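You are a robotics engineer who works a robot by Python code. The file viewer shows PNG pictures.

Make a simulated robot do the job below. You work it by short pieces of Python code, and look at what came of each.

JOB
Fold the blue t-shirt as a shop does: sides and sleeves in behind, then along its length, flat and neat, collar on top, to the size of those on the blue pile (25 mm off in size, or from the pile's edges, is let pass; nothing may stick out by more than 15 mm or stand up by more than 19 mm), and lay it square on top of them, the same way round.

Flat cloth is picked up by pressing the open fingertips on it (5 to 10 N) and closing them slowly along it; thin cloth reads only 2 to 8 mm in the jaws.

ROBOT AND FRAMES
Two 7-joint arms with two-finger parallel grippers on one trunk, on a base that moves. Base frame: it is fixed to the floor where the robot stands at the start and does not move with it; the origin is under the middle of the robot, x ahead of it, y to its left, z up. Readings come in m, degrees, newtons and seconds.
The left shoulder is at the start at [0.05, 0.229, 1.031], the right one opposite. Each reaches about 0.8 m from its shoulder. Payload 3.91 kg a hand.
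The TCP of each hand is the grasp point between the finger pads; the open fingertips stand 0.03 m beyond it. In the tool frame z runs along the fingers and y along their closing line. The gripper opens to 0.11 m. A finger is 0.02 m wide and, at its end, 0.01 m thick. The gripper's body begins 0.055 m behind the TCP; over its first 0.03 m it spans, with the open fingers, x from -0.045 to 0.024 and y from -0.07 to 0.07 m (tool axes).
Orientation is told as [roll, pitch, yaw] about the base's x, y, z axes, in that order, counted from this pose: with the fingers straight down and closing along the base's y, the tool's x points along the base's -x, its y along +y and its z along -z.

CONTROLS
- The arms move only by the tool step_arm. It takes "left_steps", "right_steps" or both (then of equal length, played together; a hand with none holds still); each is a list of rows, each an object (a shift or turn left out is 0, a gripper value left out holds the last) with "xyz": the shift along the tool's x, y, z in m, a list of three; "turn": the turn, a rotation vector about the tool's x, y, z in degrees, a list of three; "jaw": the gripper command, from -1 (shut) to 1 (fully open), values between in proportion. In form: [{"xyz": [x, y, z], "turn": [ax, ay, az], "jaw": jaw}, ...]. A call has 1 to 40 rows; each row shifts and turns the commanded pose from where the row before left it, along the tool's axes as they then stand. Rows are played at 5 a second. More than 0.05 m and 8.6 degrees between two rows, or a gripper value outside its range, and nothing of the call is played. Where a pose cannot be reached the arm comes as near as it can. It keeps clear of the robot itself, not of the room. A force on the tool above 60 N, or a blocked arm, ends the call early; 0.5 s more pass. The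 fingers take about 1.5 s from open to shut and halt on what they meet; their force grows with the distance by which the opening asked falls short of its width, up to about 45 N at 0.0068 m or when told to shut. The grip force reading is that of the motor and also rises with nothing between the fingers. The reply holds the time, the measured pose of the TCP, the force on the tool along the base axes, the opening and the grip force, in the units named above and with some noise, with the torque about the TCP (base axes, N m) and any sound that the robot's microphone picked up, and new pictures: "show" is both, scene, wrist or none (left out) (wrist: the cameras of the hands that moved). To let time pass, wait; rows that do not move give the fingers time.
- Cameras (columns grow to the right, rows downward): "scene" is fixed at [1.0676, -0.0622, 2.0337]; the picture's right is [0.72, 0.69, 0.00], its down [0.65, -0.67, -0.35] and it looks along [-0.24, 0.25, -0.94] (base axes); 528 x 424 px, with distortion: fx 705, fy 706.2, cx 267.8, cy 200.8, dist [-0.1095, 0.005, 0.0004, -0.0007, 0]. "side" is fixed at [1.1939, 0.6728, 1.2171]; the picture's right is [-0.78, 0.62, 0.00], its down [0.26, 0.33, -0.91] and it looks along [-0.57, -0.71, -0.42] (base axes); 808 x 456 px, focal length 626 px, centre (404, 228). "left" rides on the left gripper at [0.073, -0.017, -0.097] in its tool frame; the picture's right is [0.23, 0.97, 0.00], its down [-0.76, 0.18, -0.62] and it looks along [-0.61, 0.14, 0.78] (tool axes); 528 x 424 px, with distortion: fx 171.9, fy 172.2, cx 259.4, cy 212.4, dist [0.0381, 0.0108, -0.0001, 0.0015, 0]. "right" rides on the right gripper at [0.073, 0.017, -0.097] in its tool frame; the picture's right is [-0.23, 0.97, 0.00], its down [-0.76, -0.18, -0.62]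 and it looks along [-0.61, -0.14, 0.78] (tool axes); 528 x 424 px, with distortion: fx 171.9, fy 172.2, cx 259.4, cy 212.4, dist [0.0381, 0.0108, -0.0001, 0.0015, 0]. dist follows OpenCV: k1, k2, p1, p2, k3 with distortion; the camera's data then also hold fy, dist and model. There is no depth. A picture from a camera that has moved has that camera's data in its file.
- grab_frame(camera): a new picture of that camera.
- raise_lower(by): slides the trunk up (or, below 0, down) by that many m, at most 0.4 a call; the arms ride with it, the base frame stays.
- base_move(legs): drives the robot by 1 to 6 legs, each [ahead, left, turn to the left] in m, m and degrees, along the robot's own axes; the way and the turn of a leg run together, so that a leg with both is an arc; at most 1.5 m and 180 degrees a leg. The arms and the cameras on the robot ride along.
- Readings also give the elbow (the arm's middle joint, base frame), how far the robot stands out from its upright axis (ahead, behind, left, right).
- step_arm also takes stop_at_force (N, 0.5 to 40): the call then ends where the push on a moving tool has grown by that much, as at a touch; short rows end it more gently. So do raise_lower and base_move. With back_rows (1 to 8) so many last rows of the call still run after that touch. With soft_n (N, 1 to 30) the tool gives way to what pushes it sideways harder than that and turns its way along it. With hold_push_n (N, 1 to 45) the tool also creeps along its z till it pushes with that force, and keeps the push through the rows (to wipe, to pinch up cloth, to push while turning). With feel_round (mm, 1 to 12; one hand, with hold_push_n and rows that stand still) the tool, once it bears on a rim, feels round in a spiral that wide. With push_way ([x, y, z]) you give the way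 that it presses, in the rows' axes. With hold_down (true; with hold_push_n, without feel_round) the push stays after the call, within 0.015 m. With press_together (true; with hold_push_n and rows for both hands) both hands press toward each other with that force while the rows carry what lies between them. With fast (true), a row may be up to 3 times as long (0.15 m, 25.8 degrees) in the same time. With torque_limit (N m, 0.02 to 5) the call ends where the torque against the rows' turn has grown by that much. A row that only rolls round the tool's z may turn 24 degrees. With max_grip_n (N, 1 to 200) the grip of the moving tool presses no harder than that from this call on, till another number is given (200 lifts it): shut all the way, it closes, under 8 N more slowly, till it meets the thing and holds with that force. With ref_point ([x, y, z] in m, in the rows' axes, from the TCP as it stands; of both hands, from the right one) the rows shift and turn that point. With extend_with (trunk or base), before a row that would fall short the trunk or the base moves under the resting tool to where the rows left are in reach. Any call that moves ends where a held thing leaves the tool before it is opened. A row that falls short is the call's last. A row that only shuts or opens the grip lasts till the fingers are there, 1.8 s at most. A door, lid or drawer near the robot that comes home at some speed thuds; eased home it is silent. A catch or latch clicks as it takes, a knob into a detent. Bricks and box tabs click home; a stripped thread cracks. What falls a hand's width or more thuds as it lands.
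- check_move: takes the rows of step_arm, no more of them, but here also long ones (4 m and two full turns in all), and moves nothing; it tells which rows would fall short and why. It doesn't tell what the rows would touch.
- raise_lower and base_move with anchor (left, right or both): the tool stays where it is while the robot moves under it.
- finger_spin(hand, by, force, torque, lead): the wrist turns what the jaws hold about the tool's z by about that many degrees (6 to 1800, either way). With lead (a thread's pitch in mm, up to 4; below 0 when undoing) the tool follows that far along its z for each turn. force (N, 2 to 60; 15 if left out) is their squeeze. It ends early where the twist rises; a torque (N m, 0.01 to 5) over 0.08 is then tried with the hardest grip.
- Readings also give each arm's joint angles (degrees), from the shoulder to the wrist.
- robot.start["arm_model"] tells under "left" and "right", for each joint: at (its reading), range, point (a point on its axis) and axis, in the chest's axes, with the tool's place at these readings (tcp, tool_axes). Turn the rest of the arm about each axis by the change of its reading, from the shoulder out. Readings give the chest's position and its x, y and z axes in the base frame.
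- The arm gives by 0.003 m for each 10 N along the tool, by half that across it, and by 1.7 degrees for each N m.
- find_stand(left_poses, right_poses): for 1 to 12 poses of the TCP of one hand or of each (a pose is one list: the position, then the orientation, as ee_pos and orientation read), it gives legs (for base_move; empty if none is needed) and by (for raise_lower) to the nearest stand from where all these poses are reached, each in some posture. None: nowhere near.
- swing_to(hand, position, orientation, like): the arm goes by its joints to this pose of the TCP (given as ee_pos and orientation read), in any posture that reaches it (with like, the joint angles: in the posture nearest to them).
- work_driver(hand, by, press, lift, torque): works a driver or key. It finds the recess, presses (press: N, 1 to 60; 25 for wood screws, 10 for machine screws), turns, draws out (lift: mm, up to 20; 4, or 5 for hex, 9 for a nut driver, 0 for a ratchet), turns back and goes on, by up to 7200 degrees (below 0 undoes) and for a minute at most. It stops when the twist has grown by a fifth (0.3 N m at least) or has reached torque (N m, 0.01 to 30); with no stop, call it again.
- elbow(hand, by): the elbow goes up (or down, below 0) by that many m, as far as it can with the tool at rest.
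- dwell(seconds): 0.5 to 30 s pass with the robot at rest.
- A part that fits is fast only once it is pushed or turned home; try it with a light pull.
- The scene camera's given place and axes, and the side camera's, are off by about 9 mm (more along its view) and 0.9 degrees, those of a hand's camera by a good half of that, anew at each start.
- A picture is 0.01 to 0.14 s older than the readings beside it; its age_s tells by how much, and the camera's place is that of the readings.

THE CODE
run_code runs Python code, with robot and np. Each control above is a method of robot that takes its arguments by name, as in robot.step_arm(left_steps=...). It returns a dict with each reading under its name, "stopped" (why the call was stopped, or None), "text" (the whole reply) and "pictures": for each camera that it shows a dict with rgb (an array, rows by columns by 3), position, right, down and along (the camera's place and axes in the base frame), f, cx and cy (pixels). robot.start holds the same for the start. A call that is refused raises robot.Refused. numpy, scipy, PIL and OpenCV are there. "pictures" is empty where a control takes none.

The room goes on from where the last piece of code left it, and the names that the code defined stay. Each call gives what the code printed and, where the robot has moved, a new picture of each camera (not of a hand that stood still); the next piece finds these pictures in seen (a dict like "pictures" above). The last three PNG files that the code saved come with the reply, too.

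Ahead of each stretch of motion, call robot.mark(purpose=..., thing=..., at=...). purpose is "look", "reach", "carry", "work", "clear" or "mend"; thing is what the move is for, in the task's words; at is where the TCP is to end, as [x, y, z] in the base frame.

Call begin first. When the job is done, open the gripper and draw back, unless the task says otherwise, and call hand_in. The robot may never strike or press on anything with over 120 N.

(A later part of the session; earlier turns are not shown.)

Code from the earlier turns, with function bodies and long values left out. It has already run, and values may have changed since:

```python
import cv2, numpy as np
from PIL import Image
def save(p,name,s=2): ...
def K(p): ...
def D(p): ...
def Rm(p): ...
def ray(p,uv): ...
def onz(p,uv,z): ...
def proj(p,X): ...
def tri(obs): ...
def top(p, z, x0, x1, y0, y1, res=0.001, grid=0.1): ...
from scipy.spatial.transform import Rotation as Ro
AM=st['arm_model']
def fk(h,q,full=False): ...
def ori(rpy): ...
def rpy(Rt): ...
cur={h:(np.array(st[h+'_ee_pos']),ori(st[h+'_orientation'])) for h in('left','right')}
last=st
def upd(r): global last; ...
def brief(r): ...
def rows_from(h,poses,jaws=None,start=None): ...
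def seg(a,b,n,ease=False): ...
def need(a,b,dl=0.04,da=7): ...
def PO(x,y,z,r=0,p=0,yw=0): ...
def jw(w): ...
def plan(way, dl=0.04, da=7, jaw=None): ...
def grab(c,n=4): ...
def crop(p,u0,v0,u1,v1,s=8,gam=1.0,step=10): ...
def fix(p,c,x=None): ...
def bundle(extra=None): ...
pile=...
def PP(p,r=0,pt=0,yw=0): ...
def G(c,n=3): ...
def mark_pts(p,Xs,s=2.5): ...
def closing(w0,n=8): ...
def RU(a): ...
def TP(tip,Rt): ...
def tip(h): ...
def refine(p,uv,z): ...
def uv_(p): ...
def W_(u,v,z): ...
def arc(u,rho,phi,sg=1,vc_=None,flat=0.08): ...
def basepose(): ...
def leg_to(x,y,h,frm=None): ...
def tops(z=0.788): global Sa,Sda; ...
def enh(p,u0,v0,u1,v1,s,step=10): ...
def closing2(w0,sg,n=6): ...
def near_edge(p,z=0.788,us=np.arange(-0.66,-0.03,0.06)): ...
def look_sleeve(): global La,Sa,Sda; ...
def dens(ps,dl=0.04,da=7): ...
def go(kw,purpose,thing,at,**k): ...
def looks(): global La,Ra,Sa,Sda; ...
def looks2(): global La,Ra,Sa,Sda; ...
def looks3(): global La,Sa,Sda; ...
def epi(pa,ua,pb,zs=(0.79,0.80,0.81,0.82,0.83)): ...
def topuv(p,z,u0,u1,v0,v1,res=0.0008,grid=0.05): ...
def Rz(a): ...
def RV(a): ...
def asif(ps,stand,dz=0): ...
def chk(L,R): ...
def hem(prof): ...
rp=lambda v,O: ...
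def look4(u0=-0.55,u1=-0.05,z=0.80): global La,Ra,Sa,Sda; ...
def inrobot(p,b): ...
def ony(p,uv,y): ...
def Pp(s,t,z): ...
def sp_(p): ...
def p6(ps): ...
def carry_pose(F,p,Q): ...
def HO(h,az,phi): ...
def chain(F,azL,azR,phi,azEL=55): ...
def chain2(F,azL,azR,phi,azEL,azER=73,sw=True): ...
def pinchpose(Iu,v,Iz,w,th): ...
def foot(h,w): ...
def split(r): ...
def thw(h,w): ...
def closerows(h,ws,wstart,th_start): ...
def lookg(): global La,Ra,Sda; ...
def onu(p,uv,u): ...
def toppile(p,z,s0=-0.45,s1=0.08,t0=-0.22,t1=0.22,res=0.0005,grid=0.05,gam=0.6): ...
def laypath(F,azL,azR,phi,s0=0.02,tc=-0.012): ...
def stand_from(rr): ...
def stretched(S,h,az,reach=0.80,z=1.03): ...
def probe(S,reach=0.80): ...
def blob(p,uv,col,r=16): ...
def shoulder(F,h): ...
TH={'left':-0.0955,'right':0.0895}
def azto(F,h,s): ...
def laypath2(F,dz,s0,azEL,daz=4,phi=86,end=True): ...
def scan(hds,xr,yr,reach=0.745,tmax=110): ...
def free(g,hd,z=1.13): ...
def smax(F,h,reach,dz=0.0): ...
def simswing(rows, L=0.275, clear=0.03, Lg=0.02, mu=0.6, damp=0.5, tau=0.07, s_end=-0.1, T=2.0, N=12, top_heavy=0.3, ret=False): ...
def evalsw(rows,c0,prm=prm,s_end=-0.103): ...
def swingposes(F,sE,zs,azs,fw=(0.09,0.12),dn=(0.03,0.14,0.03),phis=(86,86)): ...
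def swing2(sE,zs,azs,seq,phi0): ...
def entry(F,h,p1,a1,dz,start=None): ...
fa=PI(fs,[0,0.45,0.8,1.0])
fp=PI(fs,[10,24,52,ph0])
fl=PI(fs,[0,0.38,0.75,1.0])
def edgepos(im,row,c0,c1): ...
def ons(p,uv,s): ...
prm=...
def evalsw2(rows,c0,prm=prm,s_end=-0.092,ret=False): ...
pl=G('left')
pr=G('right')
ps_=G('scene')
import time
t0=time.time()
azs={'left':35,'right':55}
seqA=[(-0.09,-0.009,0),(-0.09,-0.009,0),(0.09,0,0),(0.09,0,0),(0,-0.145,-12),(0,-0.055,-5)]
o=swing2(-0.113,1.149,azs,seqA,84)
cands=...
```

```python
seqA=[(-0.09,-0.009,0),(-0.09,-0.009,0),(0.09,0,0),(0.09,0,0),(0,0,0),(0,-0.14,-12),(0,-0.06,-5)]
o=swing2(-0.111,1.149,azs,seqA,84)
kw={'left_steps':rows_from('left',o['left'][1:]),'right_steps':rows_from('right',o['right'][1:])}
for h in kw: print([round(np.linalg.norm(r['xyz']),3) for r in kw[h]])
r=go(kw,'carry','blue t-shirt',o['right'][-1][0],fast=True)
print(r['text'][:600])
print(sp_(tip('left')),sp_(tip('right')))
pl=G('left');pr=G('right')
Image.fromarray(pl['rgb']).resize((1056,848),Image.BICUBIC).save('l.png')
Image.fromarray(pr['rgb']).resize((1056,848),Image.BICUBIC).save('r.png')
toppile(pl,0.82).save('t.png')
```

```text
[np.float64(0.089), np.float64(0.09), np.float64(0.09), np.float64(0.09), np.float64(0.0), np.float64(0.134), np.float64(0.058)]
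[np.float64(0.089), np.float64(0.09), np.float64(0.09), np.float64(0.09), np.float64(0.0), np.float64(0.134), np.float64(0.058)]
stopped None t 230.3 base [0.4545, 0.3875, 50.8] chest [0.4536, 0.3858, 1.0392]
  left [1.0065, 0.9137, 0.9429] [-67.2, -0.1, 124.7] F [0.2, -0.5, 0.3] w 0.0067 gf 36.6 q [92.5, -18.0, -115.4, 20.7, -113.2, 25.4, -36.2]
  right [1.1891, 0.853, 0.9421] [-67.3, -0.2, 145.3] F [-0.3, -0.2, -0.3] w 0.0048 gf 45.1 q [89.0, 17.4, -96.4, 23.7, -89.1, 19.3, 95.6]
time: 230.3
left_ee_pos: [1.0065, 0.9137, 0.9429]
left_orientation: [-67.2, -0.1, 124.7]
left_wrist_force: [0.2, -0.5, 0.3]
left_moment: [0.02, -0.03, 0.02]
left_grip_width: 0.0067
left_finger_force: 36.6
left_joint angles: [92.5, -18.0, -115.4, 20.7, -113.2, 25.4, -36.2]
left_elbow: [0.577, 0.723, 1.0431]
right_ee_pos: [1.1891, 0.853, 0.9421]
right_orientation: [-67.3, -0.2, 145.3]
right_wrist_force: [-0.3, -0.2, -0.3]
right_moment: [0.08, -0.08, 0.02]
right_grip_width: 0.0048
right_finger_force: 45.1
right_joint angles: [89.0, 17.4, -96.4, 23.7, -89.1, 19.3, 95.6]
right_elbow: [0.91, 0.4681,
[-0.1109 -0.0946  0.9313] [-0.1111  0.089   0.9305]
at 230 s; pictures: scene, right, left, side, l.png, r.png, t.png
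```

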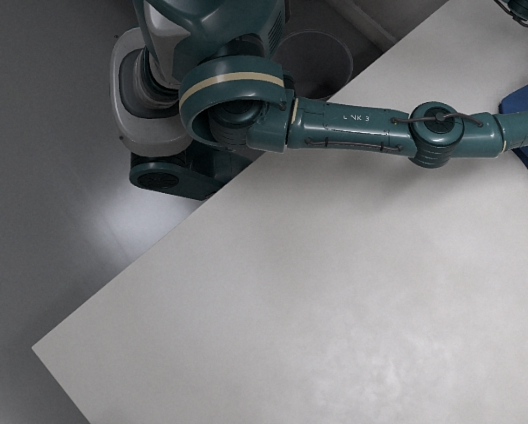

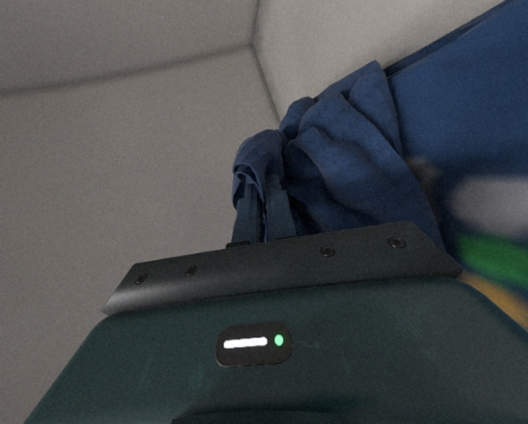

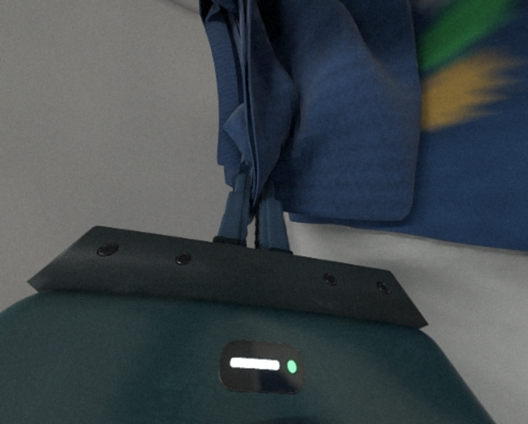

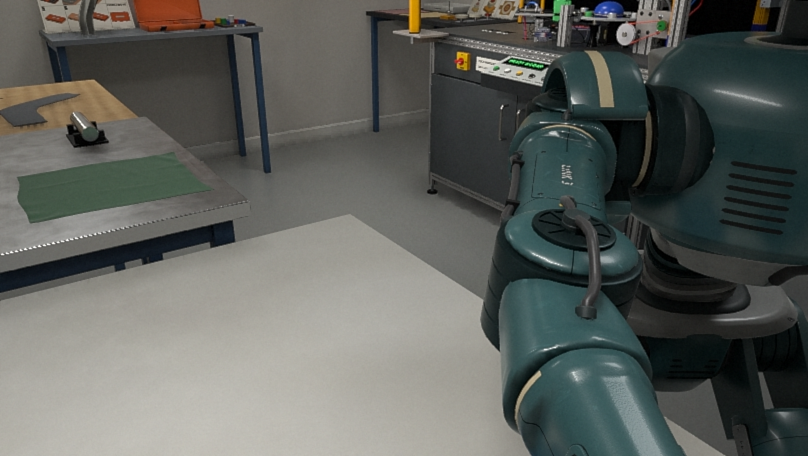

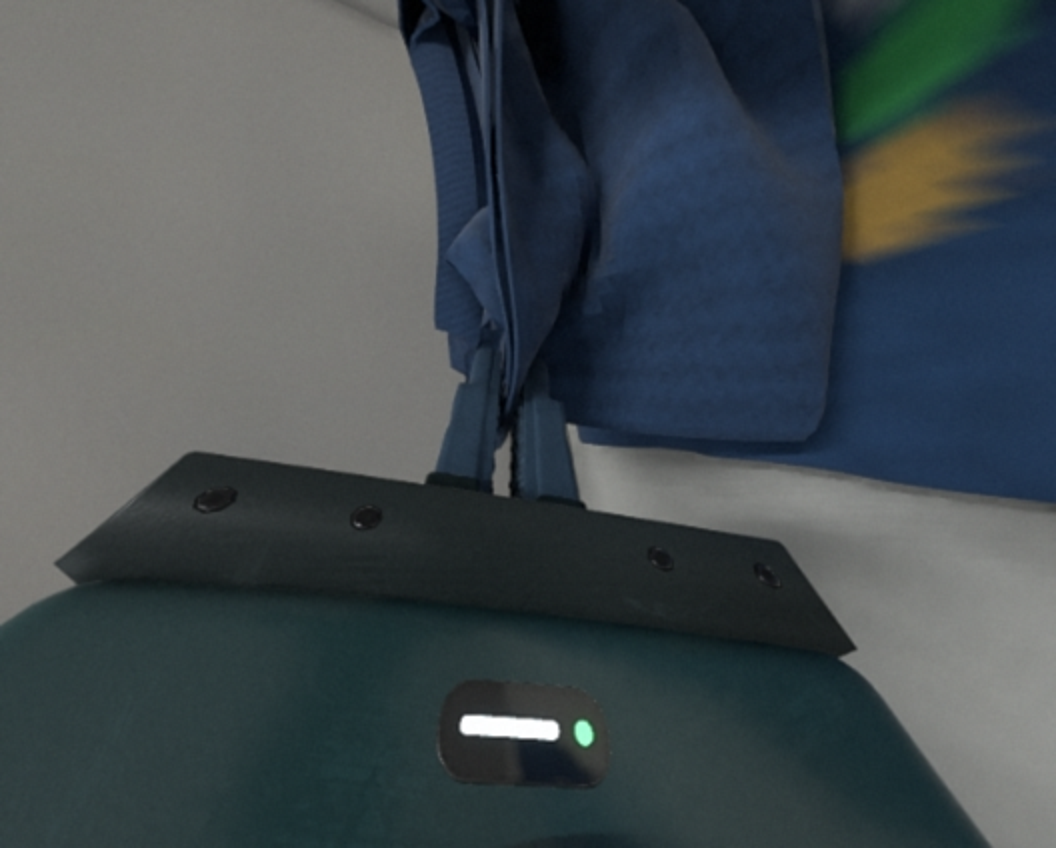

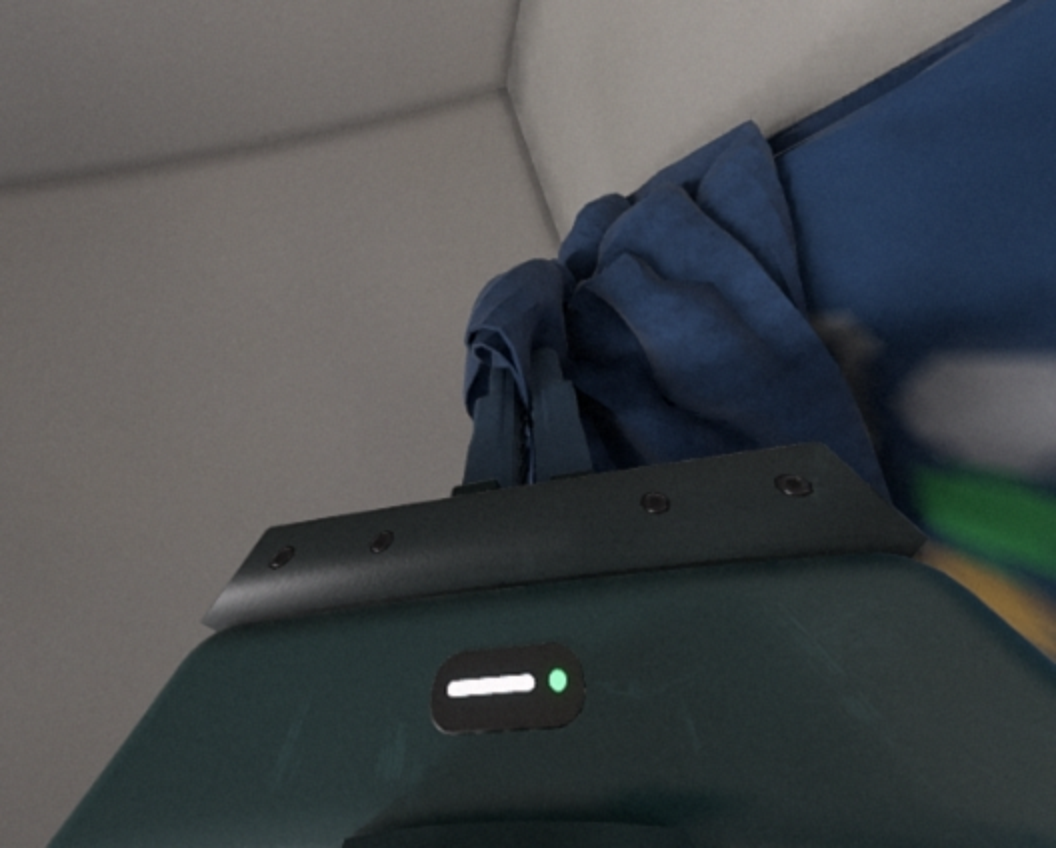

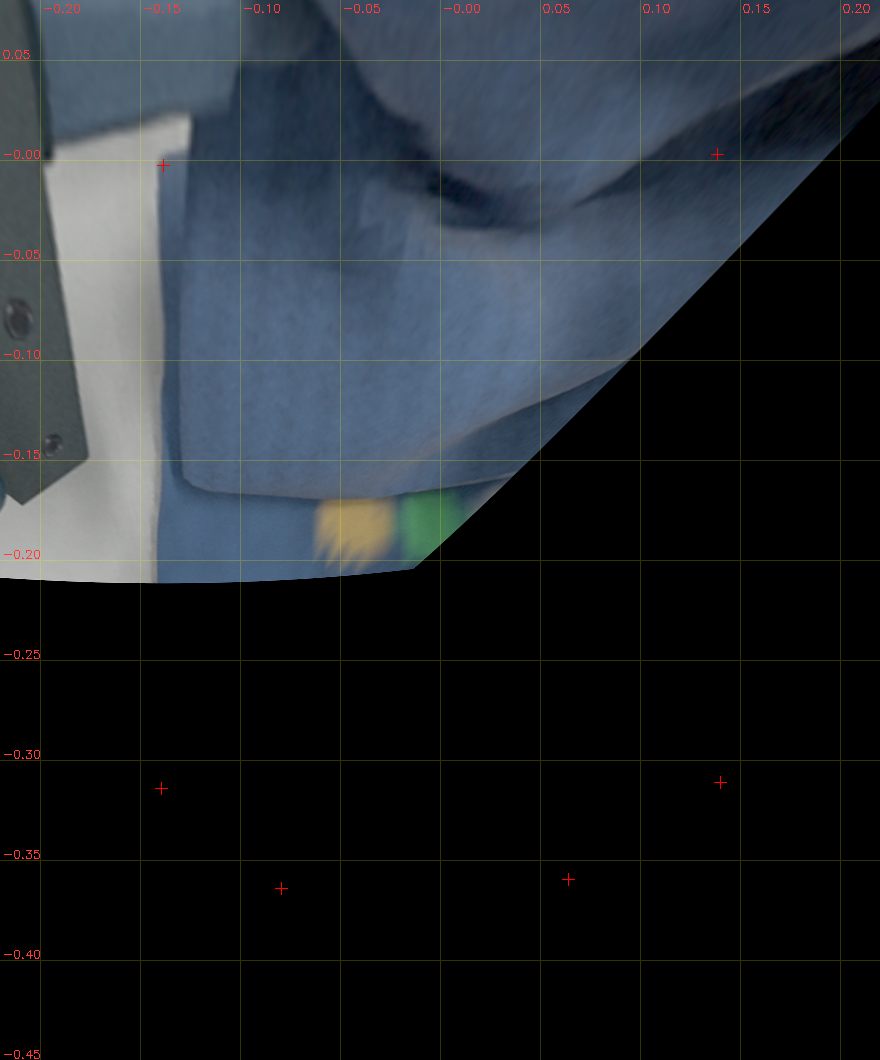

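```python
print(r['text'])
print([k for k in r.keys()])
am=robot.start['arm_model'];print(am['left'].keys() if isinstance(am['left'],dict) else am['left'])
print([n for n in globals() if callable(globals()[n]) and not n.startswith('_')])
```

```text
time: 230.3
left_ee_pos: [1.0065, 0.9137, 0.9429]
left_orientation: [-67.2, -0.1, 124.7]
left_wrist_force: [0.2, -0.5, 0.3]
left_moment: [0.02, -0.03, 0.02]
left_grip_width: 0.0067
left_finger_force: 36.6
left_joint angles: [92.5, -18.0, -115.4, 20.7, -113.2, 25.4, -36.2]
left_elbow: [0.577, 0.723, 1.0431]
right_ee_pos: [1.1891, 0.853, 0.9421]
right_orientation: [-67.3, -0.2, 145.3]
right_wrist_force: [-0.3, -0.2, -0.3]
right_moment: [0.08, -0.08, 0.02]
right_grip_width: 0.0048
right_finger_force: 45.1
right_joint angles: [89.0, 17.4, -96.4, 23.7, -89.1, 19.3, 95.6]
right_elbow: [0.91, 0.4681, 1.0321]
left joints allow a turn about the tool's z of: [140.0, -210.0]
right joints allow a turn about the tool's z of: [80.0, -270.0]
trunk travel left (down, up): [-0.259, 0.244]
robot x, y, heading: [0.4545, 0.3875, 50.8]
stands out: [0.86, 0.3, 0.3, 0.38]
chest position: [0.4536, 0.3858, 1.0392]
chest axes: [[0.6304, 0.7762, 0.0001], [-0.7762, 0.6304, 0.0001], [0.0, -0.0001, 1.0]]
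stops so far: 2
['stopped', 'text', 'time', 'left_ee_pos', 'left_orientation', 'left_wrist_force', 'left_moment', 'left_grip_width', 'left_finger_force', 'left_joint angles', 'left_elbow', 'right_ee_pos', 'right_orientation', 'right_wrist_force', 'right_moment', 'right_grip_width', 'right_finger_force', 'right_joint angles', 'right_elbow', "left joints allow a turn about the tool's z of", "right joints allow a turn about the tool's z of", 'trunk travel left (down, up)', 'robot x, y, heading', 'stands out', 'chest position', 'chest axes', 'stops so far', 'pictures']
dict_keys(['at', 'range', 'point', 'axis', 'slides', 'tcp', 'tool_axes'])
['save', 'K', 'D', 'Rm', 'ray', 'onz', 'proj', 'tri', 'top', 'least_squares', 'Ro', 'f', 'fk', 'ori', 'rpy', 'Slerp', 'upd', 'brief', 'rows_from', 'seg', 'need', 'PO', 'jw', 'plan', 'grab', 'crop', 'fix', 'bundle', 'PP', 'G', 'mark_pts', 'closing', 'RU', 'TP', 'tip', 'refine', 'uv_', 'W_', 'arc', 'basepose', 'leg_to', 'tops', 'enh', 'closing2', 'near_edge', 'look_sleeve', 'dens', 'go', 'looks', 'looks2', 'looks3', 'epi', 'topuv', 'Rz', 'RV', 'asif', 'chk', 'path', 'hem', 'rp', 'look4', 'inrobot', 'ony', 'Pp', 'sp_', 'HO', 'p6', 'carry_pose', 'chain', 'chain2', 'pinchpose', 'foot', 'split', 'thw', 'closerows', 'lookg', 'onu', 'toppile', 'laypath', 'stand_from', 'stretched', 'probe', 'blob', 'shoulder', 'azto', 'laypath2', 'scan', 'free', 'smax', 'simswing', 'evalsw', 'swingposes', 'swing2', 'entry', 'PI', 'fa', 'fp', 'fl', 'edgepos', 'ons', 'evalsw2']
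at 230 s; pictures: none, as the robot has not moved
```

```python
def chestT():
    A=np.array(last['chest axes']).T;return np.array(last['chest position']),A
def fkb(h,q):
    c,A=chestT();P,T=fk(h,q);return c+A@P,A@T
qn={h:np.array(last[h+'_joint angles']) for h in('left','right')}
off={}
for h in qn:
    P,T=fkb(h,qn[h]);off[h]=cur[h][0]-P;print(h,off[h].round(4),Ro.from_matrix(T.T@cur[h][1]).magnitude()*57.3)
def ikstep(h,q,pose,it=30):
    q=np.array(q,float);lo,hi=np.array(AM[h]['range']).T
    for k in range(it):
        P,T=fkb(h,q);e=np.r_[pose[0]-off[h]-P,0.3*Ro.from_matrix(pose[1]@T.T).as_rotvec()]
        if np.linalg.norm(e)<1e-5:break
        J=np.zeros((6,7))
        for i in range(7):
            d=q.copy();d[i]+=0.01;P2,T2=fkb(h,d);J[:,i]=np.r_[P2-P,0.3*Ro.from_matrix(T2@T.T).as_rotvec()]/0.01
        fr=np.ones(7,bool)
        for rep in range(3):
            dq=np.zeros(7);Jf=J[:,fr];dq[fr]=Jf.T@np.linalg.solve(Jf@Jf.T+1e-9*np.eye(6),e)
            bad=((q+dq<lo+2)&(dq<0))|((q+dq>hi-2)&(dq>0))
            if not bad.any():break
            fr&=~bad
        m=np.abs(dq).max();q+=dq*min(1,3/m)
    return q,np.linalg.norm(e)
def qtrace(h,q,poses,n=5,start=None):
    out=[np.array(q,float)];a=start;err=0
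    for b in poses:
        for p in seg(a,b,n): q,e=ikstep(h,q,p);err=max(err,e)
        out.append(q);a=b
    return np.array(out),err
np.set_printoptions(suppress=True,linewidth=150)
for h in qn:
    Q,e=qtrace(h,qn[h],o[h][::-1][1:],start=o[h][-1]);Q=Q[::-1]
    print(h,e);print(Q.round(1));print(np.abs(np.diff(Q,axis=0)).round(1))
```

```text
left [-0.0003  0.0003 -0.0004] 0.08901035747946408
right [-0.0003  0.0003  0.0005] 0.1681962731714886
left 6.91554979878803e-06
[[ 109.4  -16.3 -113.9   23.4 -117.    24.8  -29.1]
 [ 120.1   -8.1 -115.2   58.9 -137.6   41.5    3.1]
 [ 125.8   -8.7 -112.3   75.5 -139.4   55.4   12.2]
 [ 119.5   -8.  -115.7   59.7 -139.2   41.8    4.8]
 [ 109.1  -14.8 -116.    27.8 -123.4   24.9  -20.4]
 [ 109.1  -14.8 -116.    27.8 -123.4   24.9  -20.4]
 [  99.5  -14.7 -117.4   29.2 -119.8   26.6  -24.5]
 [  92.5  -18.  -115.4   20.7 -113.2   25.4  -36.2]]
[[10.7  8.2  1.4 35.5 20.5 16.7 32.1]
 [ 5.7  0.6  3.  16.6  1.9 13.9  9.1]
 [ 6.4  0.7  3.4 15.8  0.3 13.5  7.4]
 [10.4  6.8  0.3 31.9 15.8 17.  25.2]
 [ 0.   0.   0.   0.   0.   0.   0. ]
 [ 9.5  0.1  1.4  1.4  3.6  1.7  4.1]
 [ 7.   3.3  2.   8.5  6.6  1.2 11.7]]
right 9.841704085371157e-06
[[ 104.3   18.3  -97.2   25.4  -91.9   17.4  100. ]
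 [ 109.4   43.8  -99.9   68.7 -133.7   24.9  144.9]
 [ 111.4   61.3  -98.3   91.7 -139.1   30.9  148.7]
 [ 108.1   44.3  -99.4   69.4 -136.1   24.8  146.7]
 [ 103.5   20.2  -99.8   29.4  -98.1   15.3  108.6]
 [ 103.5   20.2  -99.8   29.4  -98.1   15.3  108.6]
 [  94.8   20.6 -101.2   30.6  -96.5   17.8  107.8]
 [  89.    17.4  -96.4   23.7  -89.1   19.3   95.6]]
[[ 5.1 25.6  2.7 43.2 41.8  7.6 44.9]
 [ 2.  17.5  1.6 23.1  5.4  6.   3.8]
 [ 3.2 17.1  1.1 22.3  3.   6.1  1.9]
 [ 4.7 24.1  0.4 40.  38.   9.5 38.1]
 [ 0.   0.   0.   0.   0.   0.   0. ]
 [ 8.7  0.5  1.4  1.2  1.6  2.5  0.7]
 [ 5.8  3.2  4.8  6.9  7.4  1.5 12.2]]
at 230 s; pictures: none, as the robot has not moved
```

```python
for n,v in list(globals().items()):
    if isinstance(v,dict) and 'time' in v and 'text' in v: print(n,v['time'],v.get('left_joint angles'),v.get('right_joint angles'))
print({k:v for k,v in ps_.items() if k!='rgb'})
print({k:v for k,v in pl.items() if k!='rgb'})
c=robot.check_move(left_steps=[{'xyz':[0,0,-0.1]}]);print({k:v for k,v in c.items() if k!='pictures'})
print([k for k in robot.start.keys()]);print(robot.start['text'][:3000])
toppile(pr,0.82).save('t.png')
```

```text
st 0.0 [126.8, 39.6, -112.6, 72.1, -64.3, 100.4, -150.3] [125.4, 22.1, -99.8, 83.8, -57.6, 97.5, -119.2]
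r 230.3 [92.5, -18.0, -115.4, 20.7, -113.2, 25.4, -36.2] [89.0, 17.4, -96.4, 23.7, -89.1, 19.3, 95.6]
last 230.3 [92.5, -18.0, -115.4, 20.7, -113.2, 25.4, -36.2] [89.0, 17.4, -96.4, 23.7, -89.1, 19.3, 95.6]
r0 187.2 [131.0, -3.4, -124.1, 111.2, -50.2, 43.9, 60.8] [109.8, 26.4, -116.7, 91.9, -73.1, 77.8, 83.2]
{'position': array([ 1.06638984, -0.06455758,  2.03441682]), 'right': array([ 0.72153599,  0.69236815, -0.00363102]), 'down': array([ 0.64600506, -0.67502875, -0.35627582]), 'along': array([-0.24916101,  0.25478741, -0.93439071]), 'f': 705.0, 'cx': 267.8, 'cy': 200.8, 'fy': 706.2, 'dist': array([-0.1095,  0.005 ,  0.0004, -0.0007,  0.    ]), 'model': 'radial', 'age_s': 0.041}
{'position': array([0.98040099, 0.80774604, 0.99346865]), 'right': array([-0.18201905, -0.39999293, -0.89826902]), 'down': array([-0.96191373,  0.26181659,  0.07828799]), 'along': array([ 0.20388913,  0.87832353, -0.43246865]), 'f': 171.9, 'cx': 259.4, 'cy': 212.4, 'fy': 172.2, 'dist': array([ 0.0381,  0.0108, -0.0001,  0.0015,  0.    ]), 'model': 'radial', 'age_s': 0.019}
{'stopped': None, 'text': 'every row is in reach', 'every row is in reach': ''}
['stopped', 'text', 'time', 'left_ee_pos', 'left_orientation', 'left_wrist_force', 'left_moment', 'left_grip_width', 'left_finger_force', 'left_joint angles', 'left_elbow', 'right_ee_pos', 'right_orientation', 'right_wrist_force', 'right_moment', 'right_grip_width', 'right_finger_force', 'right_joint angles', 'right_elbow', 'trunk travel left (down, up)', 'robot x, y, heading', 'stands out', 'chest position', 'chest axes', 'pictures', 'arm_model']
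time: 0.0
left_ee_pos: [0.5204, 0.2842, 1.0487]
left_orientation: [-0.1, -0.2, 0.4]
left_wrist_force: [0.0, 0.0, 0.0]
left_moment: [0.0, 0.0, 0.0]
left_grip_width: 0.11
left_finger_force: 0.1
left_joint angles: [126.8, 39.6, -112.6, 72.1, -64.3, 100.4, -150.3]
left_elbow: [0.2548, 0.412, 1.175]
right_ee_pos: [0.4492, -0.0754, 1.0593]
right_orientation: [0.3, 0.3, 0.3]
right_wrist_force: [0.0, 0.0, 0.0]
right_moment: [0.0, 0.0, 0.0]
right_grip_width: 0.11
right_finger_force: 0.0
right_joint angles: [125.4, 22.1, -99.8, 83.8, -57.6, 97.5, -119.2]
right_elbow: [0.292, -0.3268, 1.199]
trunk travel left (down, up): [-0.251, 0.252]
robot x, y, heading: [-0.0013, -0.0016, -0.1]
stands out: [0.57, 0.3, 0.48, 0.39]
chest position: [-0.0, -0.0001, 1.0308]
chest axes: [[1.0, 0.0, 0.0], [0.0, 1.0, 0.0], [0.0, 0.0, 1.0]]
at 230 s; pictures: scene, side, t.png
```

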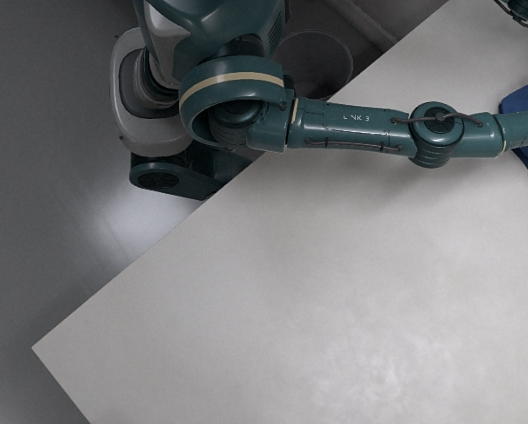

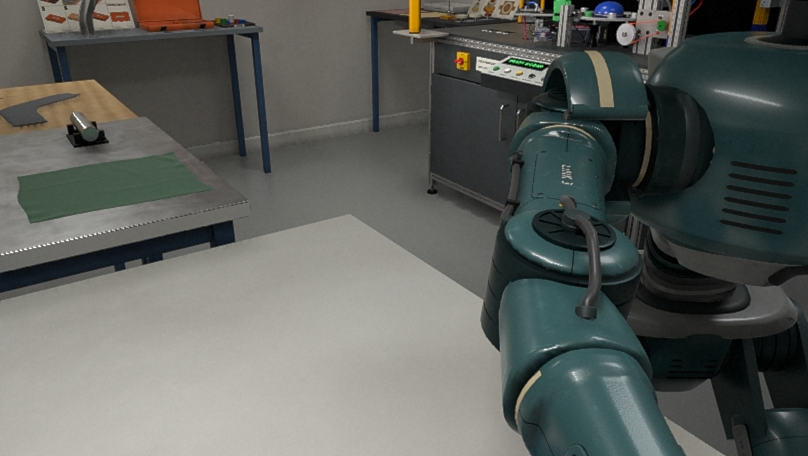

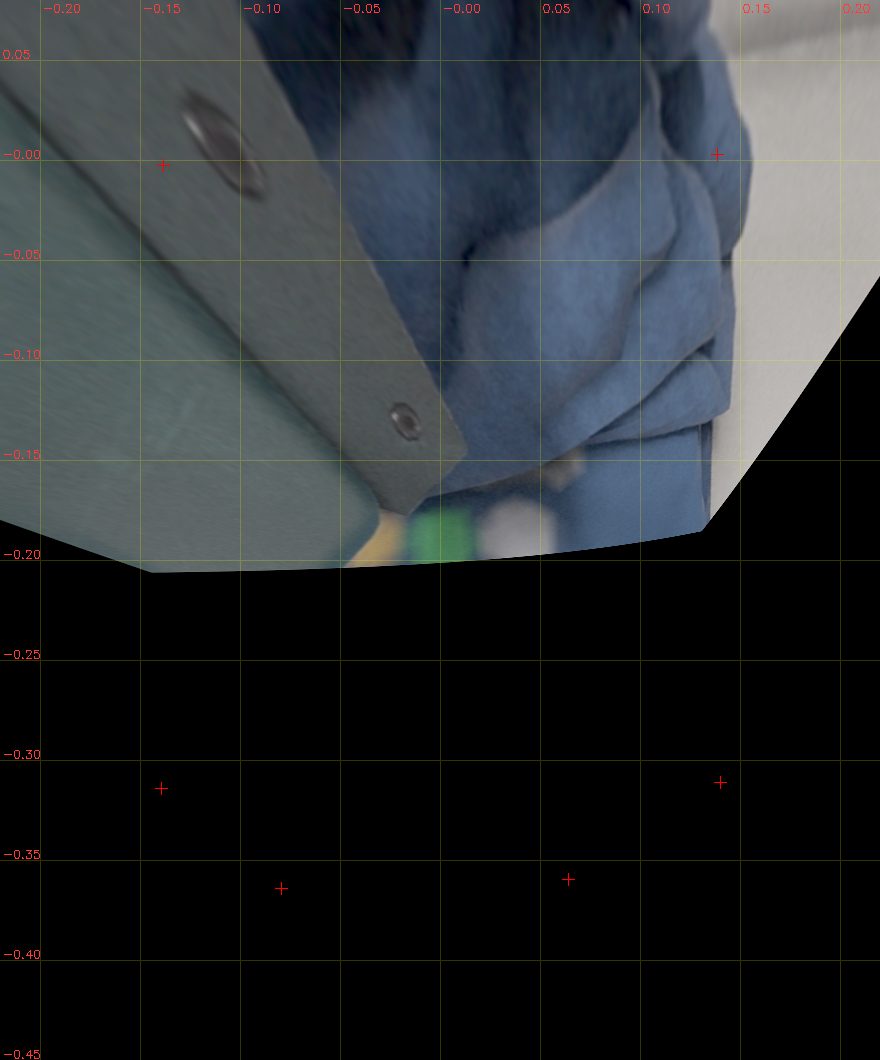

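```python
def hp(h,s,dt_,z,az,ph): return TP(Pp(s,TH[h]+dt_,z),HO(h,az,ph))
qe={}
for phE in(84,70):
  for h in qn:
    Q,e=qtrace(h,qn[h],[hp(h,-0.113,0,1.131,azs[h],phE)],n=8,start=cur[h]);qe[h,phE]=Q[-1];print(h,phE,Q[-1].round(1),round(e,4))
t0=time.time()
for D_ in(0.12,0.16):
 for dt_ in(0,0.06,0.10,0.13):
  for h in qn:
    best=[]
    for daz in(0,-10,-20,-30):
      for ph in(84,72):
        a=hp(h,-0.113,0,1.131,azs[h],84);b=hp(h,-0.113-D_,dt_,1.131,azs[h]+daz,ph)
        Q,e=qtrace(h,qe[h,84],[b],n=4,start=a)
        if e<1e-3: best.append((np.abs(Q[1]-Q[0]).max().round(1),daz,ph,(Q[1]-Q[0]).round(0)))
    best.sort(key=lambda x:x[0]);print(D_,dt_,h,best[:2])
print(time.time()-t0)
```

```text
left 84 [ 109.5  -14.4 -116.2   29.1 -124.4   25.3  -18.9] 0.0
right 84 [ 103.9   21.  -100.7   31.1 -100.1   15.2  111.5] 0.0
left 70 [ 104.   -20.2  -65.3   13.8 -132.9   40.7  -62.8] 0.0128
right 70 [105.6  10.1 -91.7   9.1 -80.3  35.   81.5] 0.0101
0.12 0 left [(np.float64(29.0), 0, 72, array([14.,  5.,  5., 29.,  9., 21.,  4.])), (np.float64(32.7), -10, 72, array([13., 11.,  5., 33., 12., 10., -3.]))]
0.12 0 right [(np.float64(40.1), 0, 72, array([14., 25., -5., 40., -9., 19., 15.])), (np.float64(42.1), -10, 72, array([ 14.,  22.,  -6.,  42., -23.,  28.,  34.]))]
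0.12 0.06 left [(np.float64(17.2), 0, 84, array([  4.,  -6.,   6.,  13., -12.,  17.,  14.])), (np.float64(19.4), -10, 84, array([  7.,  -0.,   2.,  19., -11.,   5.,  16.]))]
0.12 0.06 right [(np.float64(26.4), 0, 72, array([ 9., 24., -1., 26.,  6., 17., -6.])), (np.float64(30.3), -10, 72, array([ 12.,  22.,  -7.,  30., -13.,  21.,  20.]))]
0.12 0.1 left [(np.float64(83.9), -30, 84, array([ -7.,  -7.,  26.,  -8.,  56.,  -9., -84.]))]
0.12 0.1 right [(np.float64(19.9), -10, 72, array([10., 20., -5., 20., -3., 18.,  6.])), (np.float64(24.0), 0, 72, array([  5.,  21.,   6.,  14.,  16.,  18., -24.]))]
code139:23: RuntimeWarning: divide by zero encountered in scalar divide
  m=np.abs(dq).max();q+=dq*min(1,3/m)
0.12 0.13 left []
0.12 0.13 right [(np.float64(17.2), -10, 72, array([ 7., 17., -0.,  9.,  6., 17., -9.])), (np.float64(20.6), -20, 72, array([  9.,  14.,  -7.,  11., -11.,  21.,  16.]))]
0.16 0 left [(np.float64(36.5), 0, 72, array([17.,  5.,  6., 37.,  7., 25., 11.])), (np.float64(39.4), -30, 72, array([ 13.,  18.,   6.,  39.,  34.,  -6., -33.]))]
0.16 0 right [(np.float64(50.3), 0, 72, array([ 16.,  32.,  -5.,  50., -12.,  22.,  18.])), (np.float64(52.1), -20, 72, array([ 16.,  25.,  -6.,  52., -33.,  42.,  46.]))]
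0.16 0.06 left [(np.float64(18.8), -10, 72, array([11., -2.,  8., 19., 15., 13., -7.])), (np.float64(22.0), 0, 84, array([ 10.,  -7.,   2.,  22., -10.,  22.,  22.]))]
0.16 0.06 right [(np.float64(37.9), 0, 72, array([13., 32., -4., 38.,  2., 18., -1.])), (np.float64(41.7), -10, 72, array([ 15.,  30.,  -7.,  42., -17.,  24.,  23.]))]
0.16 0.1 left [(np.float64(13.7), -20, 84, array([ 5., -4.,  4., 14., -5., -5.,  8.])), (np.float64(22.4), -30, 84, array([  8.,  -3.,  -7.,  12.,  22., -22., -11.]))]
0.16 0.1 right [(np.float64(30.3), 0, 72, array([  9.,  30.,   2.,  27.,  13.,  18., -17.])), (np.float64(32.5), -10, 72, array([14., 29., -6., 32., -8., 20., 12.]))]
0.16 0.13 left []
0.16 0.13 right [(np.float64(26.7), -20, 72, array([ 13.,  24.,  -8.,  27., -18.,  24.,  23.])), (np.float64(27.0), -10, 72, array([11., 27., -4., 24.,  0., 18.,  0.]))]
15.165838956832886
at 230 s; pictures: none, as the robot has not moved
```

```python
g_=robot.grab_frame(camera='left');print({k:v for k,v in g_.items() if k!='pictures'})
zs_=[0.975,1.02,1.065,1.10,1.125,1.135];phs=[72,77,81,84,84,84]
L=[hp('left',-0.113,0,z,35,p) for z,p in zip(zs_,phs)];R=[hp('right',-0.113,0,z,55,p) for z,p in zip(zs_,phs)]
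for h,P in(('left',L),('right',R)):
    Q,e=qtrace(h,qn[h],P,n=2,start=cur[h]);print(np.abs(np.diff(Q,axis=0)).max(1).round(1))
T0=last['time']
r=go({'left_steps':rows_from('left',L),'right_steps':rows_from('right',R)},'mend','blue t-shirt',R[-1][0],fast=True)
print('took',r['time']-T0)
fr=[];t0=time.time()
while time.time()-t0<2.5:
    g_=robot.grab_frame(camera='left');fr.append((time.time()-t0,g_.get('time'),g_['pictures']['left']))
print([(round(a,2),b,c['age_s']) for a,b,c in fr])
```

```text
{'stopped': None, 'text': 'taken', 'taken': ''}
[16.7  8.7  3.2  2.1  8.7  4.1]
[17.1 11.2  3.7  2.  12.2  4.8]
stopped None t 232.0 base [0.4545, 0.3875, 50.8] chest [0.4537, 0.386, 1.0392]
  left [1.0026, 0.9101, 1.1377] [-83.8, 0.2, 125.0] F [0.7, -0.1, -0.5] w 0.0067 gf 36.5 q [109.6, -14.0, -115.0, 29.4, -124.4, 25.8, -19.9]
  right [1.188, 0.8508, 1.1387] [-83.6, -0.1, 144.9] F [-0.4, 0.1, -0.8] w 0.0048 gf 44.7 q [103.6, 19.9, -97.8, 28.8, -98.0, 16.8, 106.8]
took 1.6999999999999886
[(0.96, None, 0.019), (1.82, None, 0.029), (2.72, None, 0.039)]
at 232 s; pictures: scene, right, left, side
```

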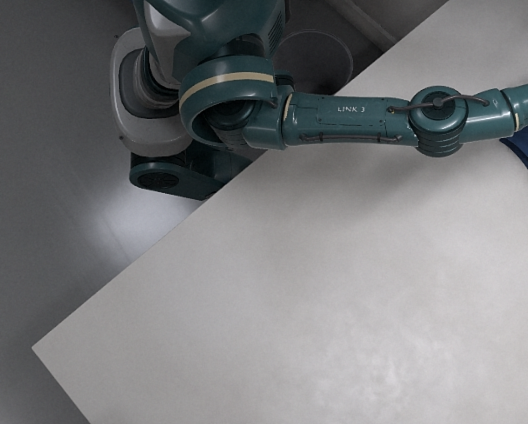

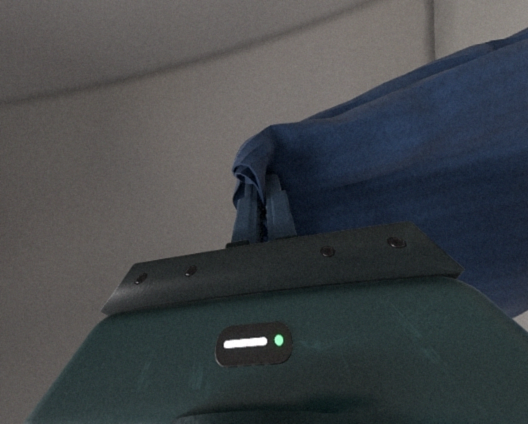

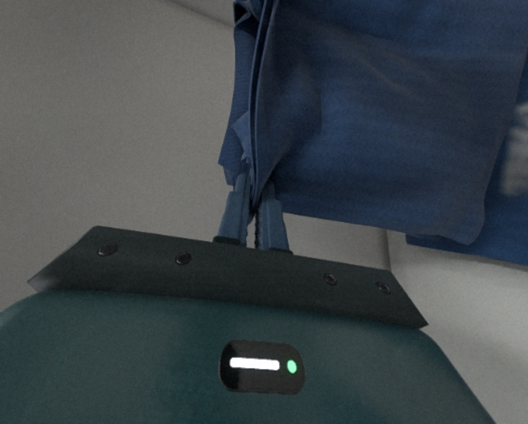

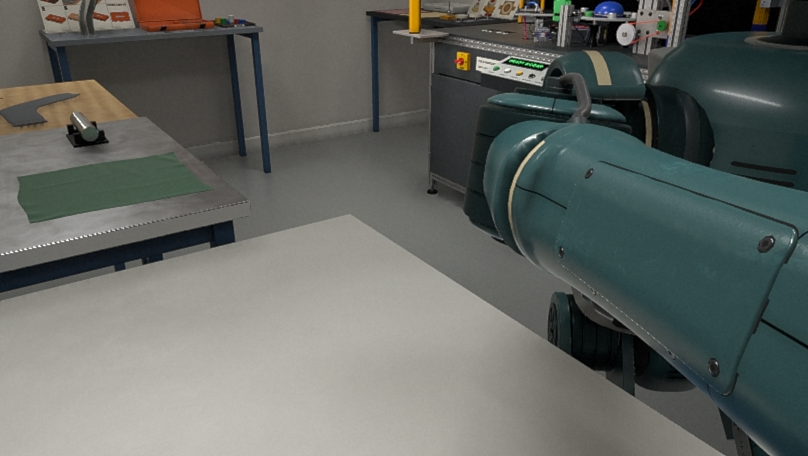

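```python
print([float(np.abs(fr[i][2]['rgb'].astype(float)-fr[0][2]['rgb']).mean()) for i in range(3)])
F1=[(232.0,fix(fr[-1][2],'left'))]
for k in range(6):
    r=upd(robot.dwell(seconds=0.5));F1.append((r['time'],G('left',2)))
print([a for a,b in F1])
ims=[np.array(Image.fromarray(p['rgb'][:300,270:]).resize((387,450),Image.BICUBIC)) for a,p in F1]
ims=[((i/255.)**0.7*255).astype(np.uint8) for i in ims];ims.append(ims[0]*0)
Image.fromarray(np.vstack([np.hstack(ims[:4]),np.hstack(ims[4:])])).save('l.png')
pr=G('right');Image.fromarray(((pr['rgb']/255.)**0.7*255).astype(np.uint8)).resize((1056,848),Image.BICUBIC).save('r.png')
```

```text
[0.0, 5.387571171621879, 4.274893689251001]
[232.0, 233.7, 234.2, 234.7, 235.2, 235.7, 236.2]
at 236 s; pictures: scene, side, l.png, r.png
```

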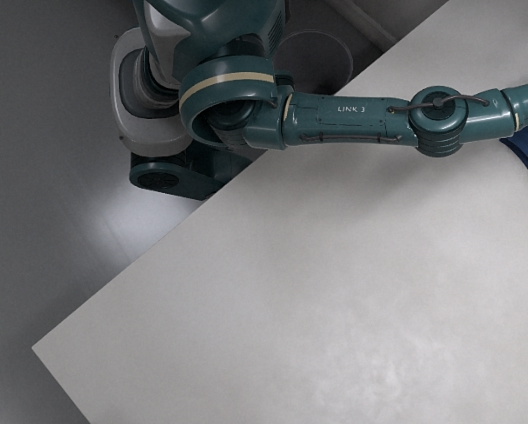

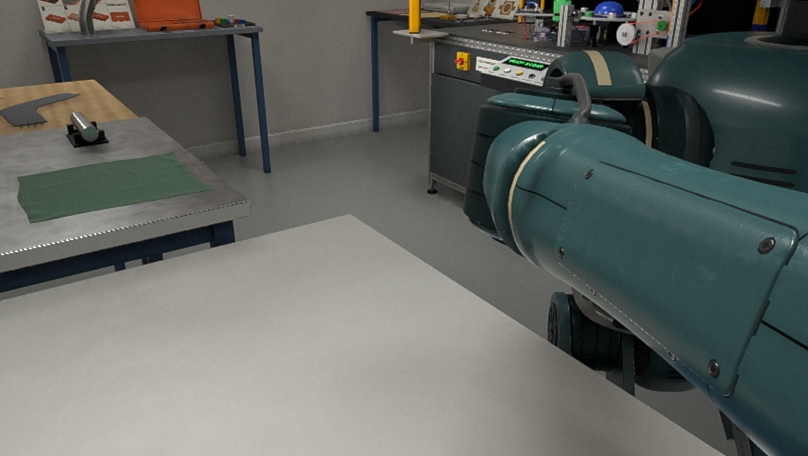

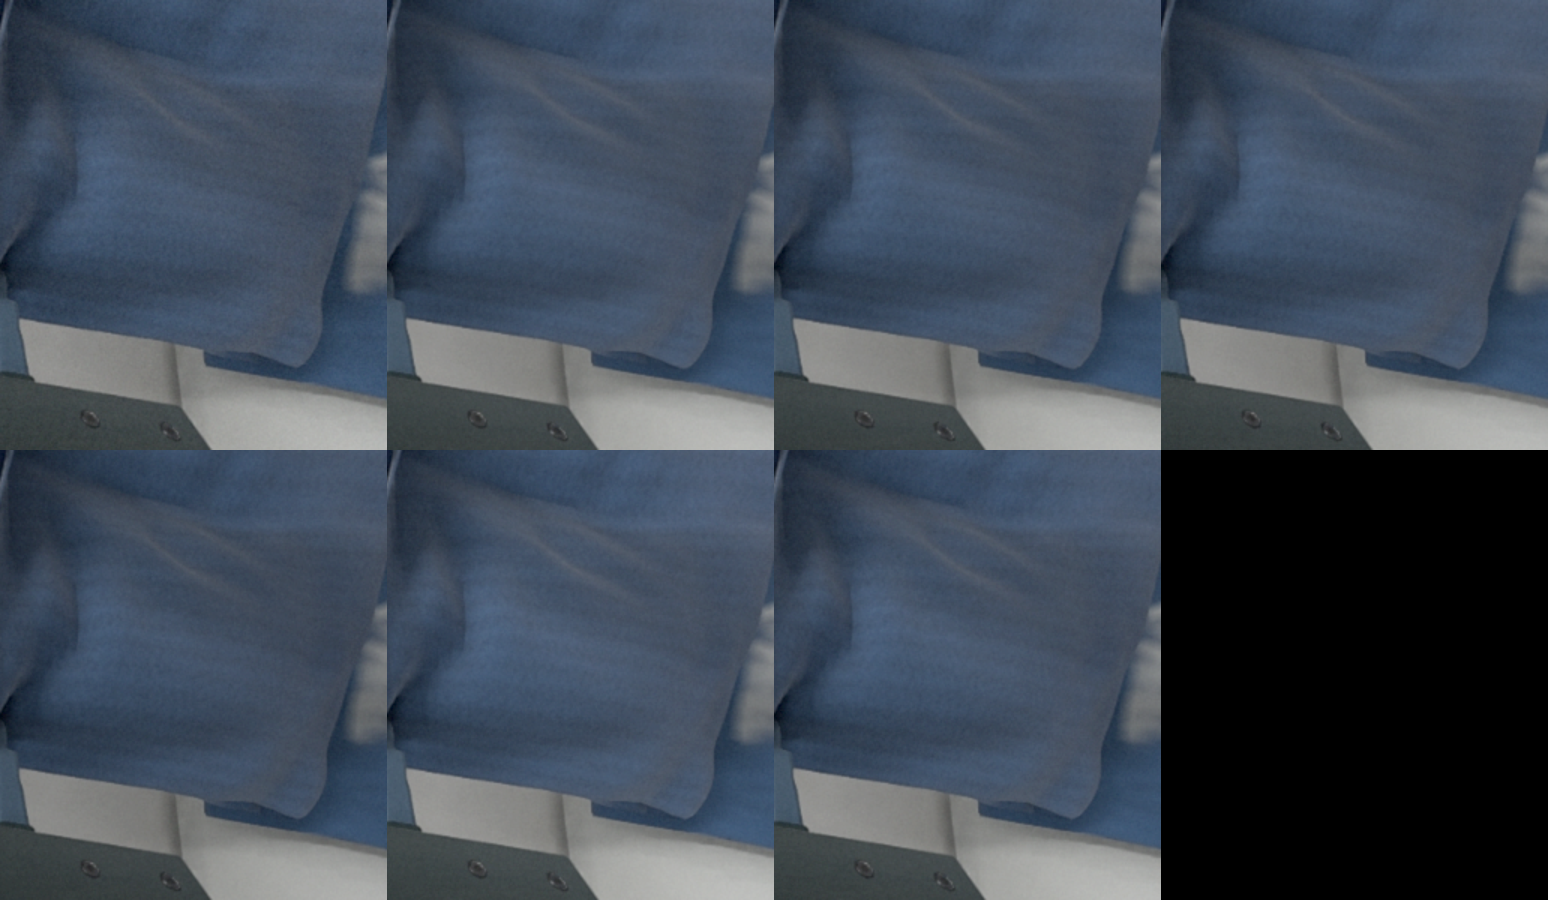

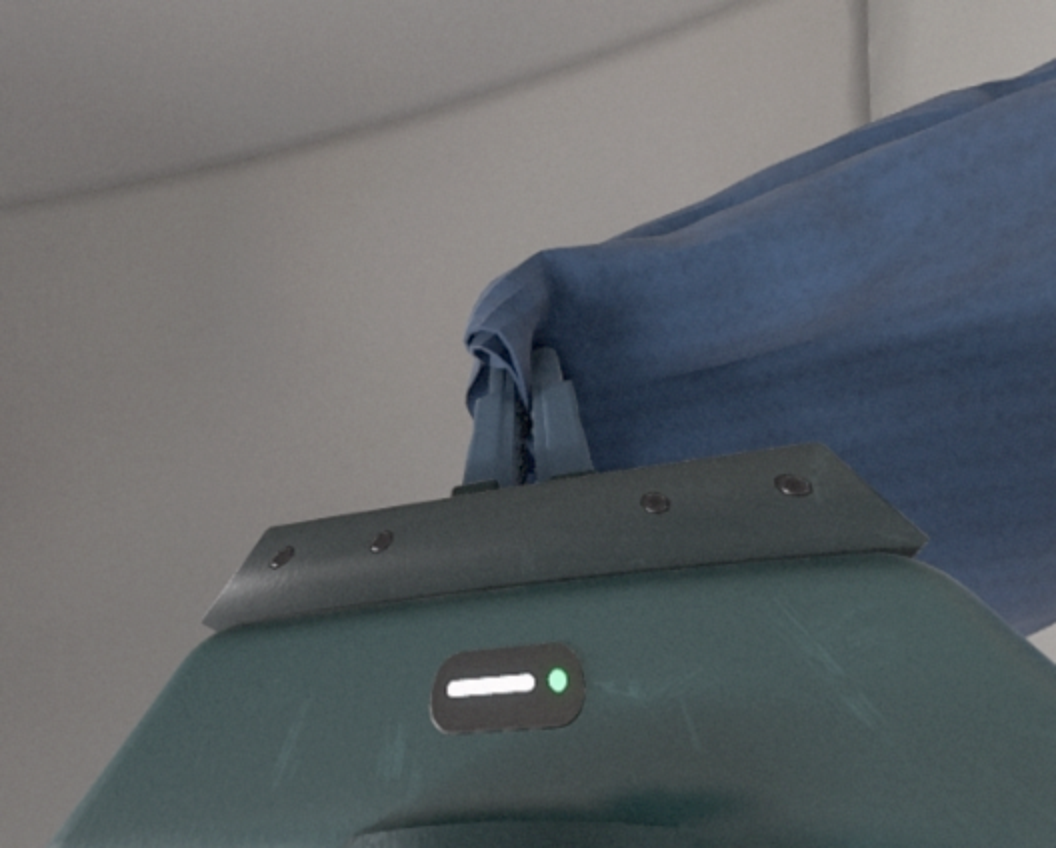

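```python
pl=G('left',6)
im=((pl['rgb']/255.)**0.6*255).astype(np.uint8)
Image.fromarray(im[:280,380:]).resize((148*5,280*5),Image.BICUBIC).save('l.png')
for uv in[(471,244),(484,222),(487,185),(500,130),(512,80),(526,20)]:
    print(uv,[sp_(ons(pl,uv,s)) for s in(-0.07,-0.09,-0.11)])
print(sp_(pl['position']))
print([ (type(x),len(x)) for x in (fa,fp,fl) if hasattr(x,'__len__')])
```

```text
(471, 244) [array([-0.07  , -0.126 ,  0.8133]), array([-0.09  , -0.1248,  0.8512]), array([-0.11  , -0.1237,  0.8891])]
(484, 222) [array([-0.07  , -0.0933,  0.7965]), array([-0.09  , -0.0956,  0.8363]), array([-0.11 , -0.098,  0.876])]
(487, 185) [array([-0.07  , -0.0418,  0.8012]), array([-0.09  , -0.0497,  0.8405]), array([-0.11  , -0.0577,  0.8797])]
(500, 130) [array([-0.07  ,  0.0337,  0.7979]), array([-0.09  ,  0.0176,  0.8375]), array([-0.11  ,  0.0014,  0.877 ])]
(512, 80) [array([-0.07  ,  0.0977,  0.7983]), array([-0.09  ,  0.0746,  0.8378]), array([-0.11  ,  0.0515,  0.8774])]
(526, 20) [array([-0.07  ,  0.1664,  0.8034]), array([-0.09  ,  0.1358,  0.8424]), array([-0.11  ,  0.1053,  0.8814])]
[-0.2542 -0.1151  1.1625]
[]
at 236 s; pictures: l.png
```

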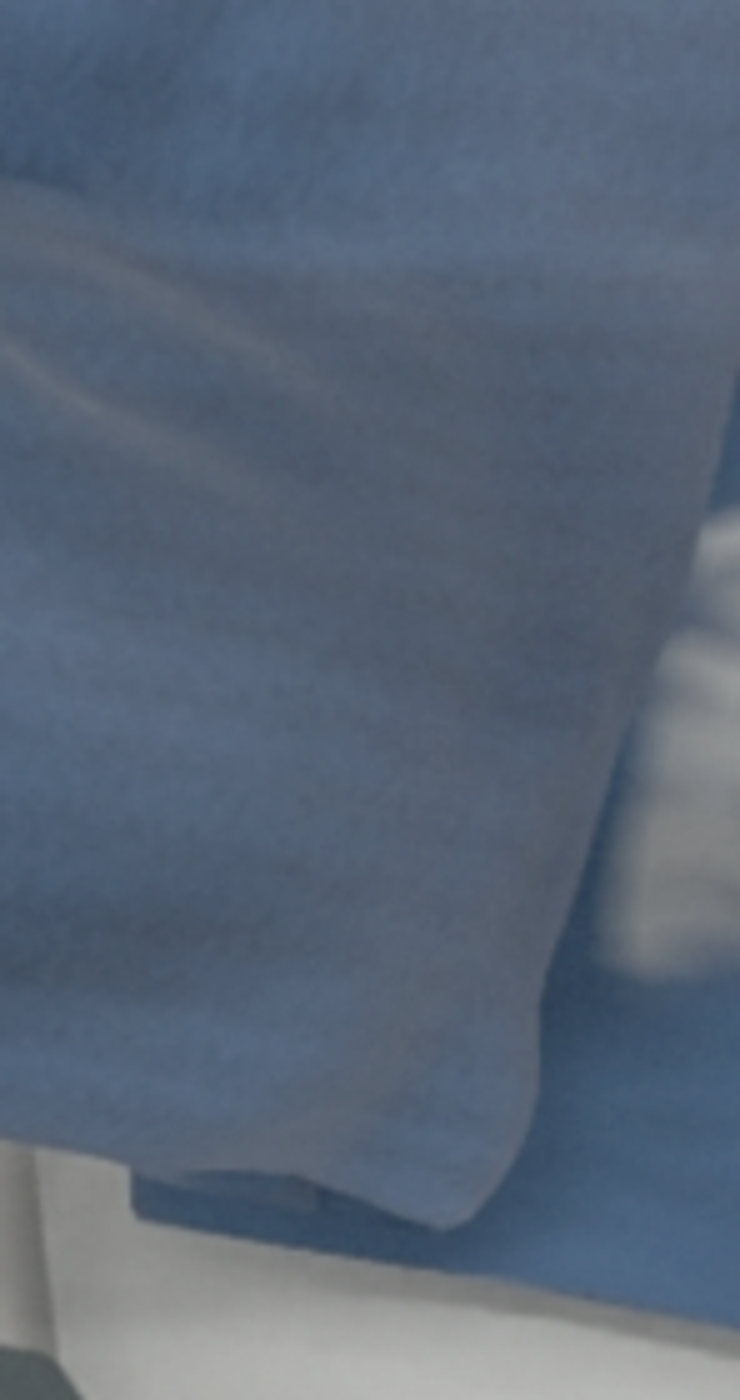

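```python
plA=pl
L=[hp('left',-0.115,0,1.17,35,86)];R=[hp('right',-0.115,0,1.17,55,86)]
L=[hp('left',-0.113,0,1.152,35,84),hp('left',-0.113,0,1.168,35,84)];R=[hp('right',-0.113,0,1.152,55,84),hp('right',-0.113,0,1.168,55,84)]
T0=last['time']
r=go({'left_steps':rows_from('left',L),'right_steps':rows_from('right',R)},'mend','blue t-shirt',R[-1][0])
print('took',r['time']-T0)
F2=[(r['time'],G('left',1))]
for k in range(2):
    r=upd(robot.dwell(seconds=0.5));F2.append((r['time'],G('left',3)))
print([a for a,b in F2])
ims=[np.array(Image.fromarray(p['rgb'][:300,330:]).resize((396,600),Image.BICUBIC)) for p in [fr[0][2],fr[1][2],plA]+[p for a,p in F2]]
ims=[((i/255.)**0.7*255).astype(np.uint8) for i in ims]
Image.fromarray(np.vstack([np.hstack(ims[:3]),np.hstack(ims[3:])])).save('l.png')
```

```text
stopped None t 237.2 base [0.4545, 0.3875, 50.8] chest [0.4538, 0.386, 1.0392]
  left [1.0042, 0.9108, 1.1708] [-84.0, -0.3, 125.0] F [0.5, -0.2, -0.5] w 0.0067 gf 36.7 q [109.5, -18.4, -109.5, 18.0, -112.2, 25.4, -38.9]
  right [1.1881, 0.8491, 1.1716] [-84.1, 0.2, 144.6] F [-0.4, -0.3, -1.2] w 0.0048 gf 44.9 q [105.2, 16.9, -93.3, 22.6, -91.9, 19.9, 96.2]
took 1.0
[237.2, 237.7, 238.3]
at 238 s; pictures: scene, right, left, side, l.png
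```

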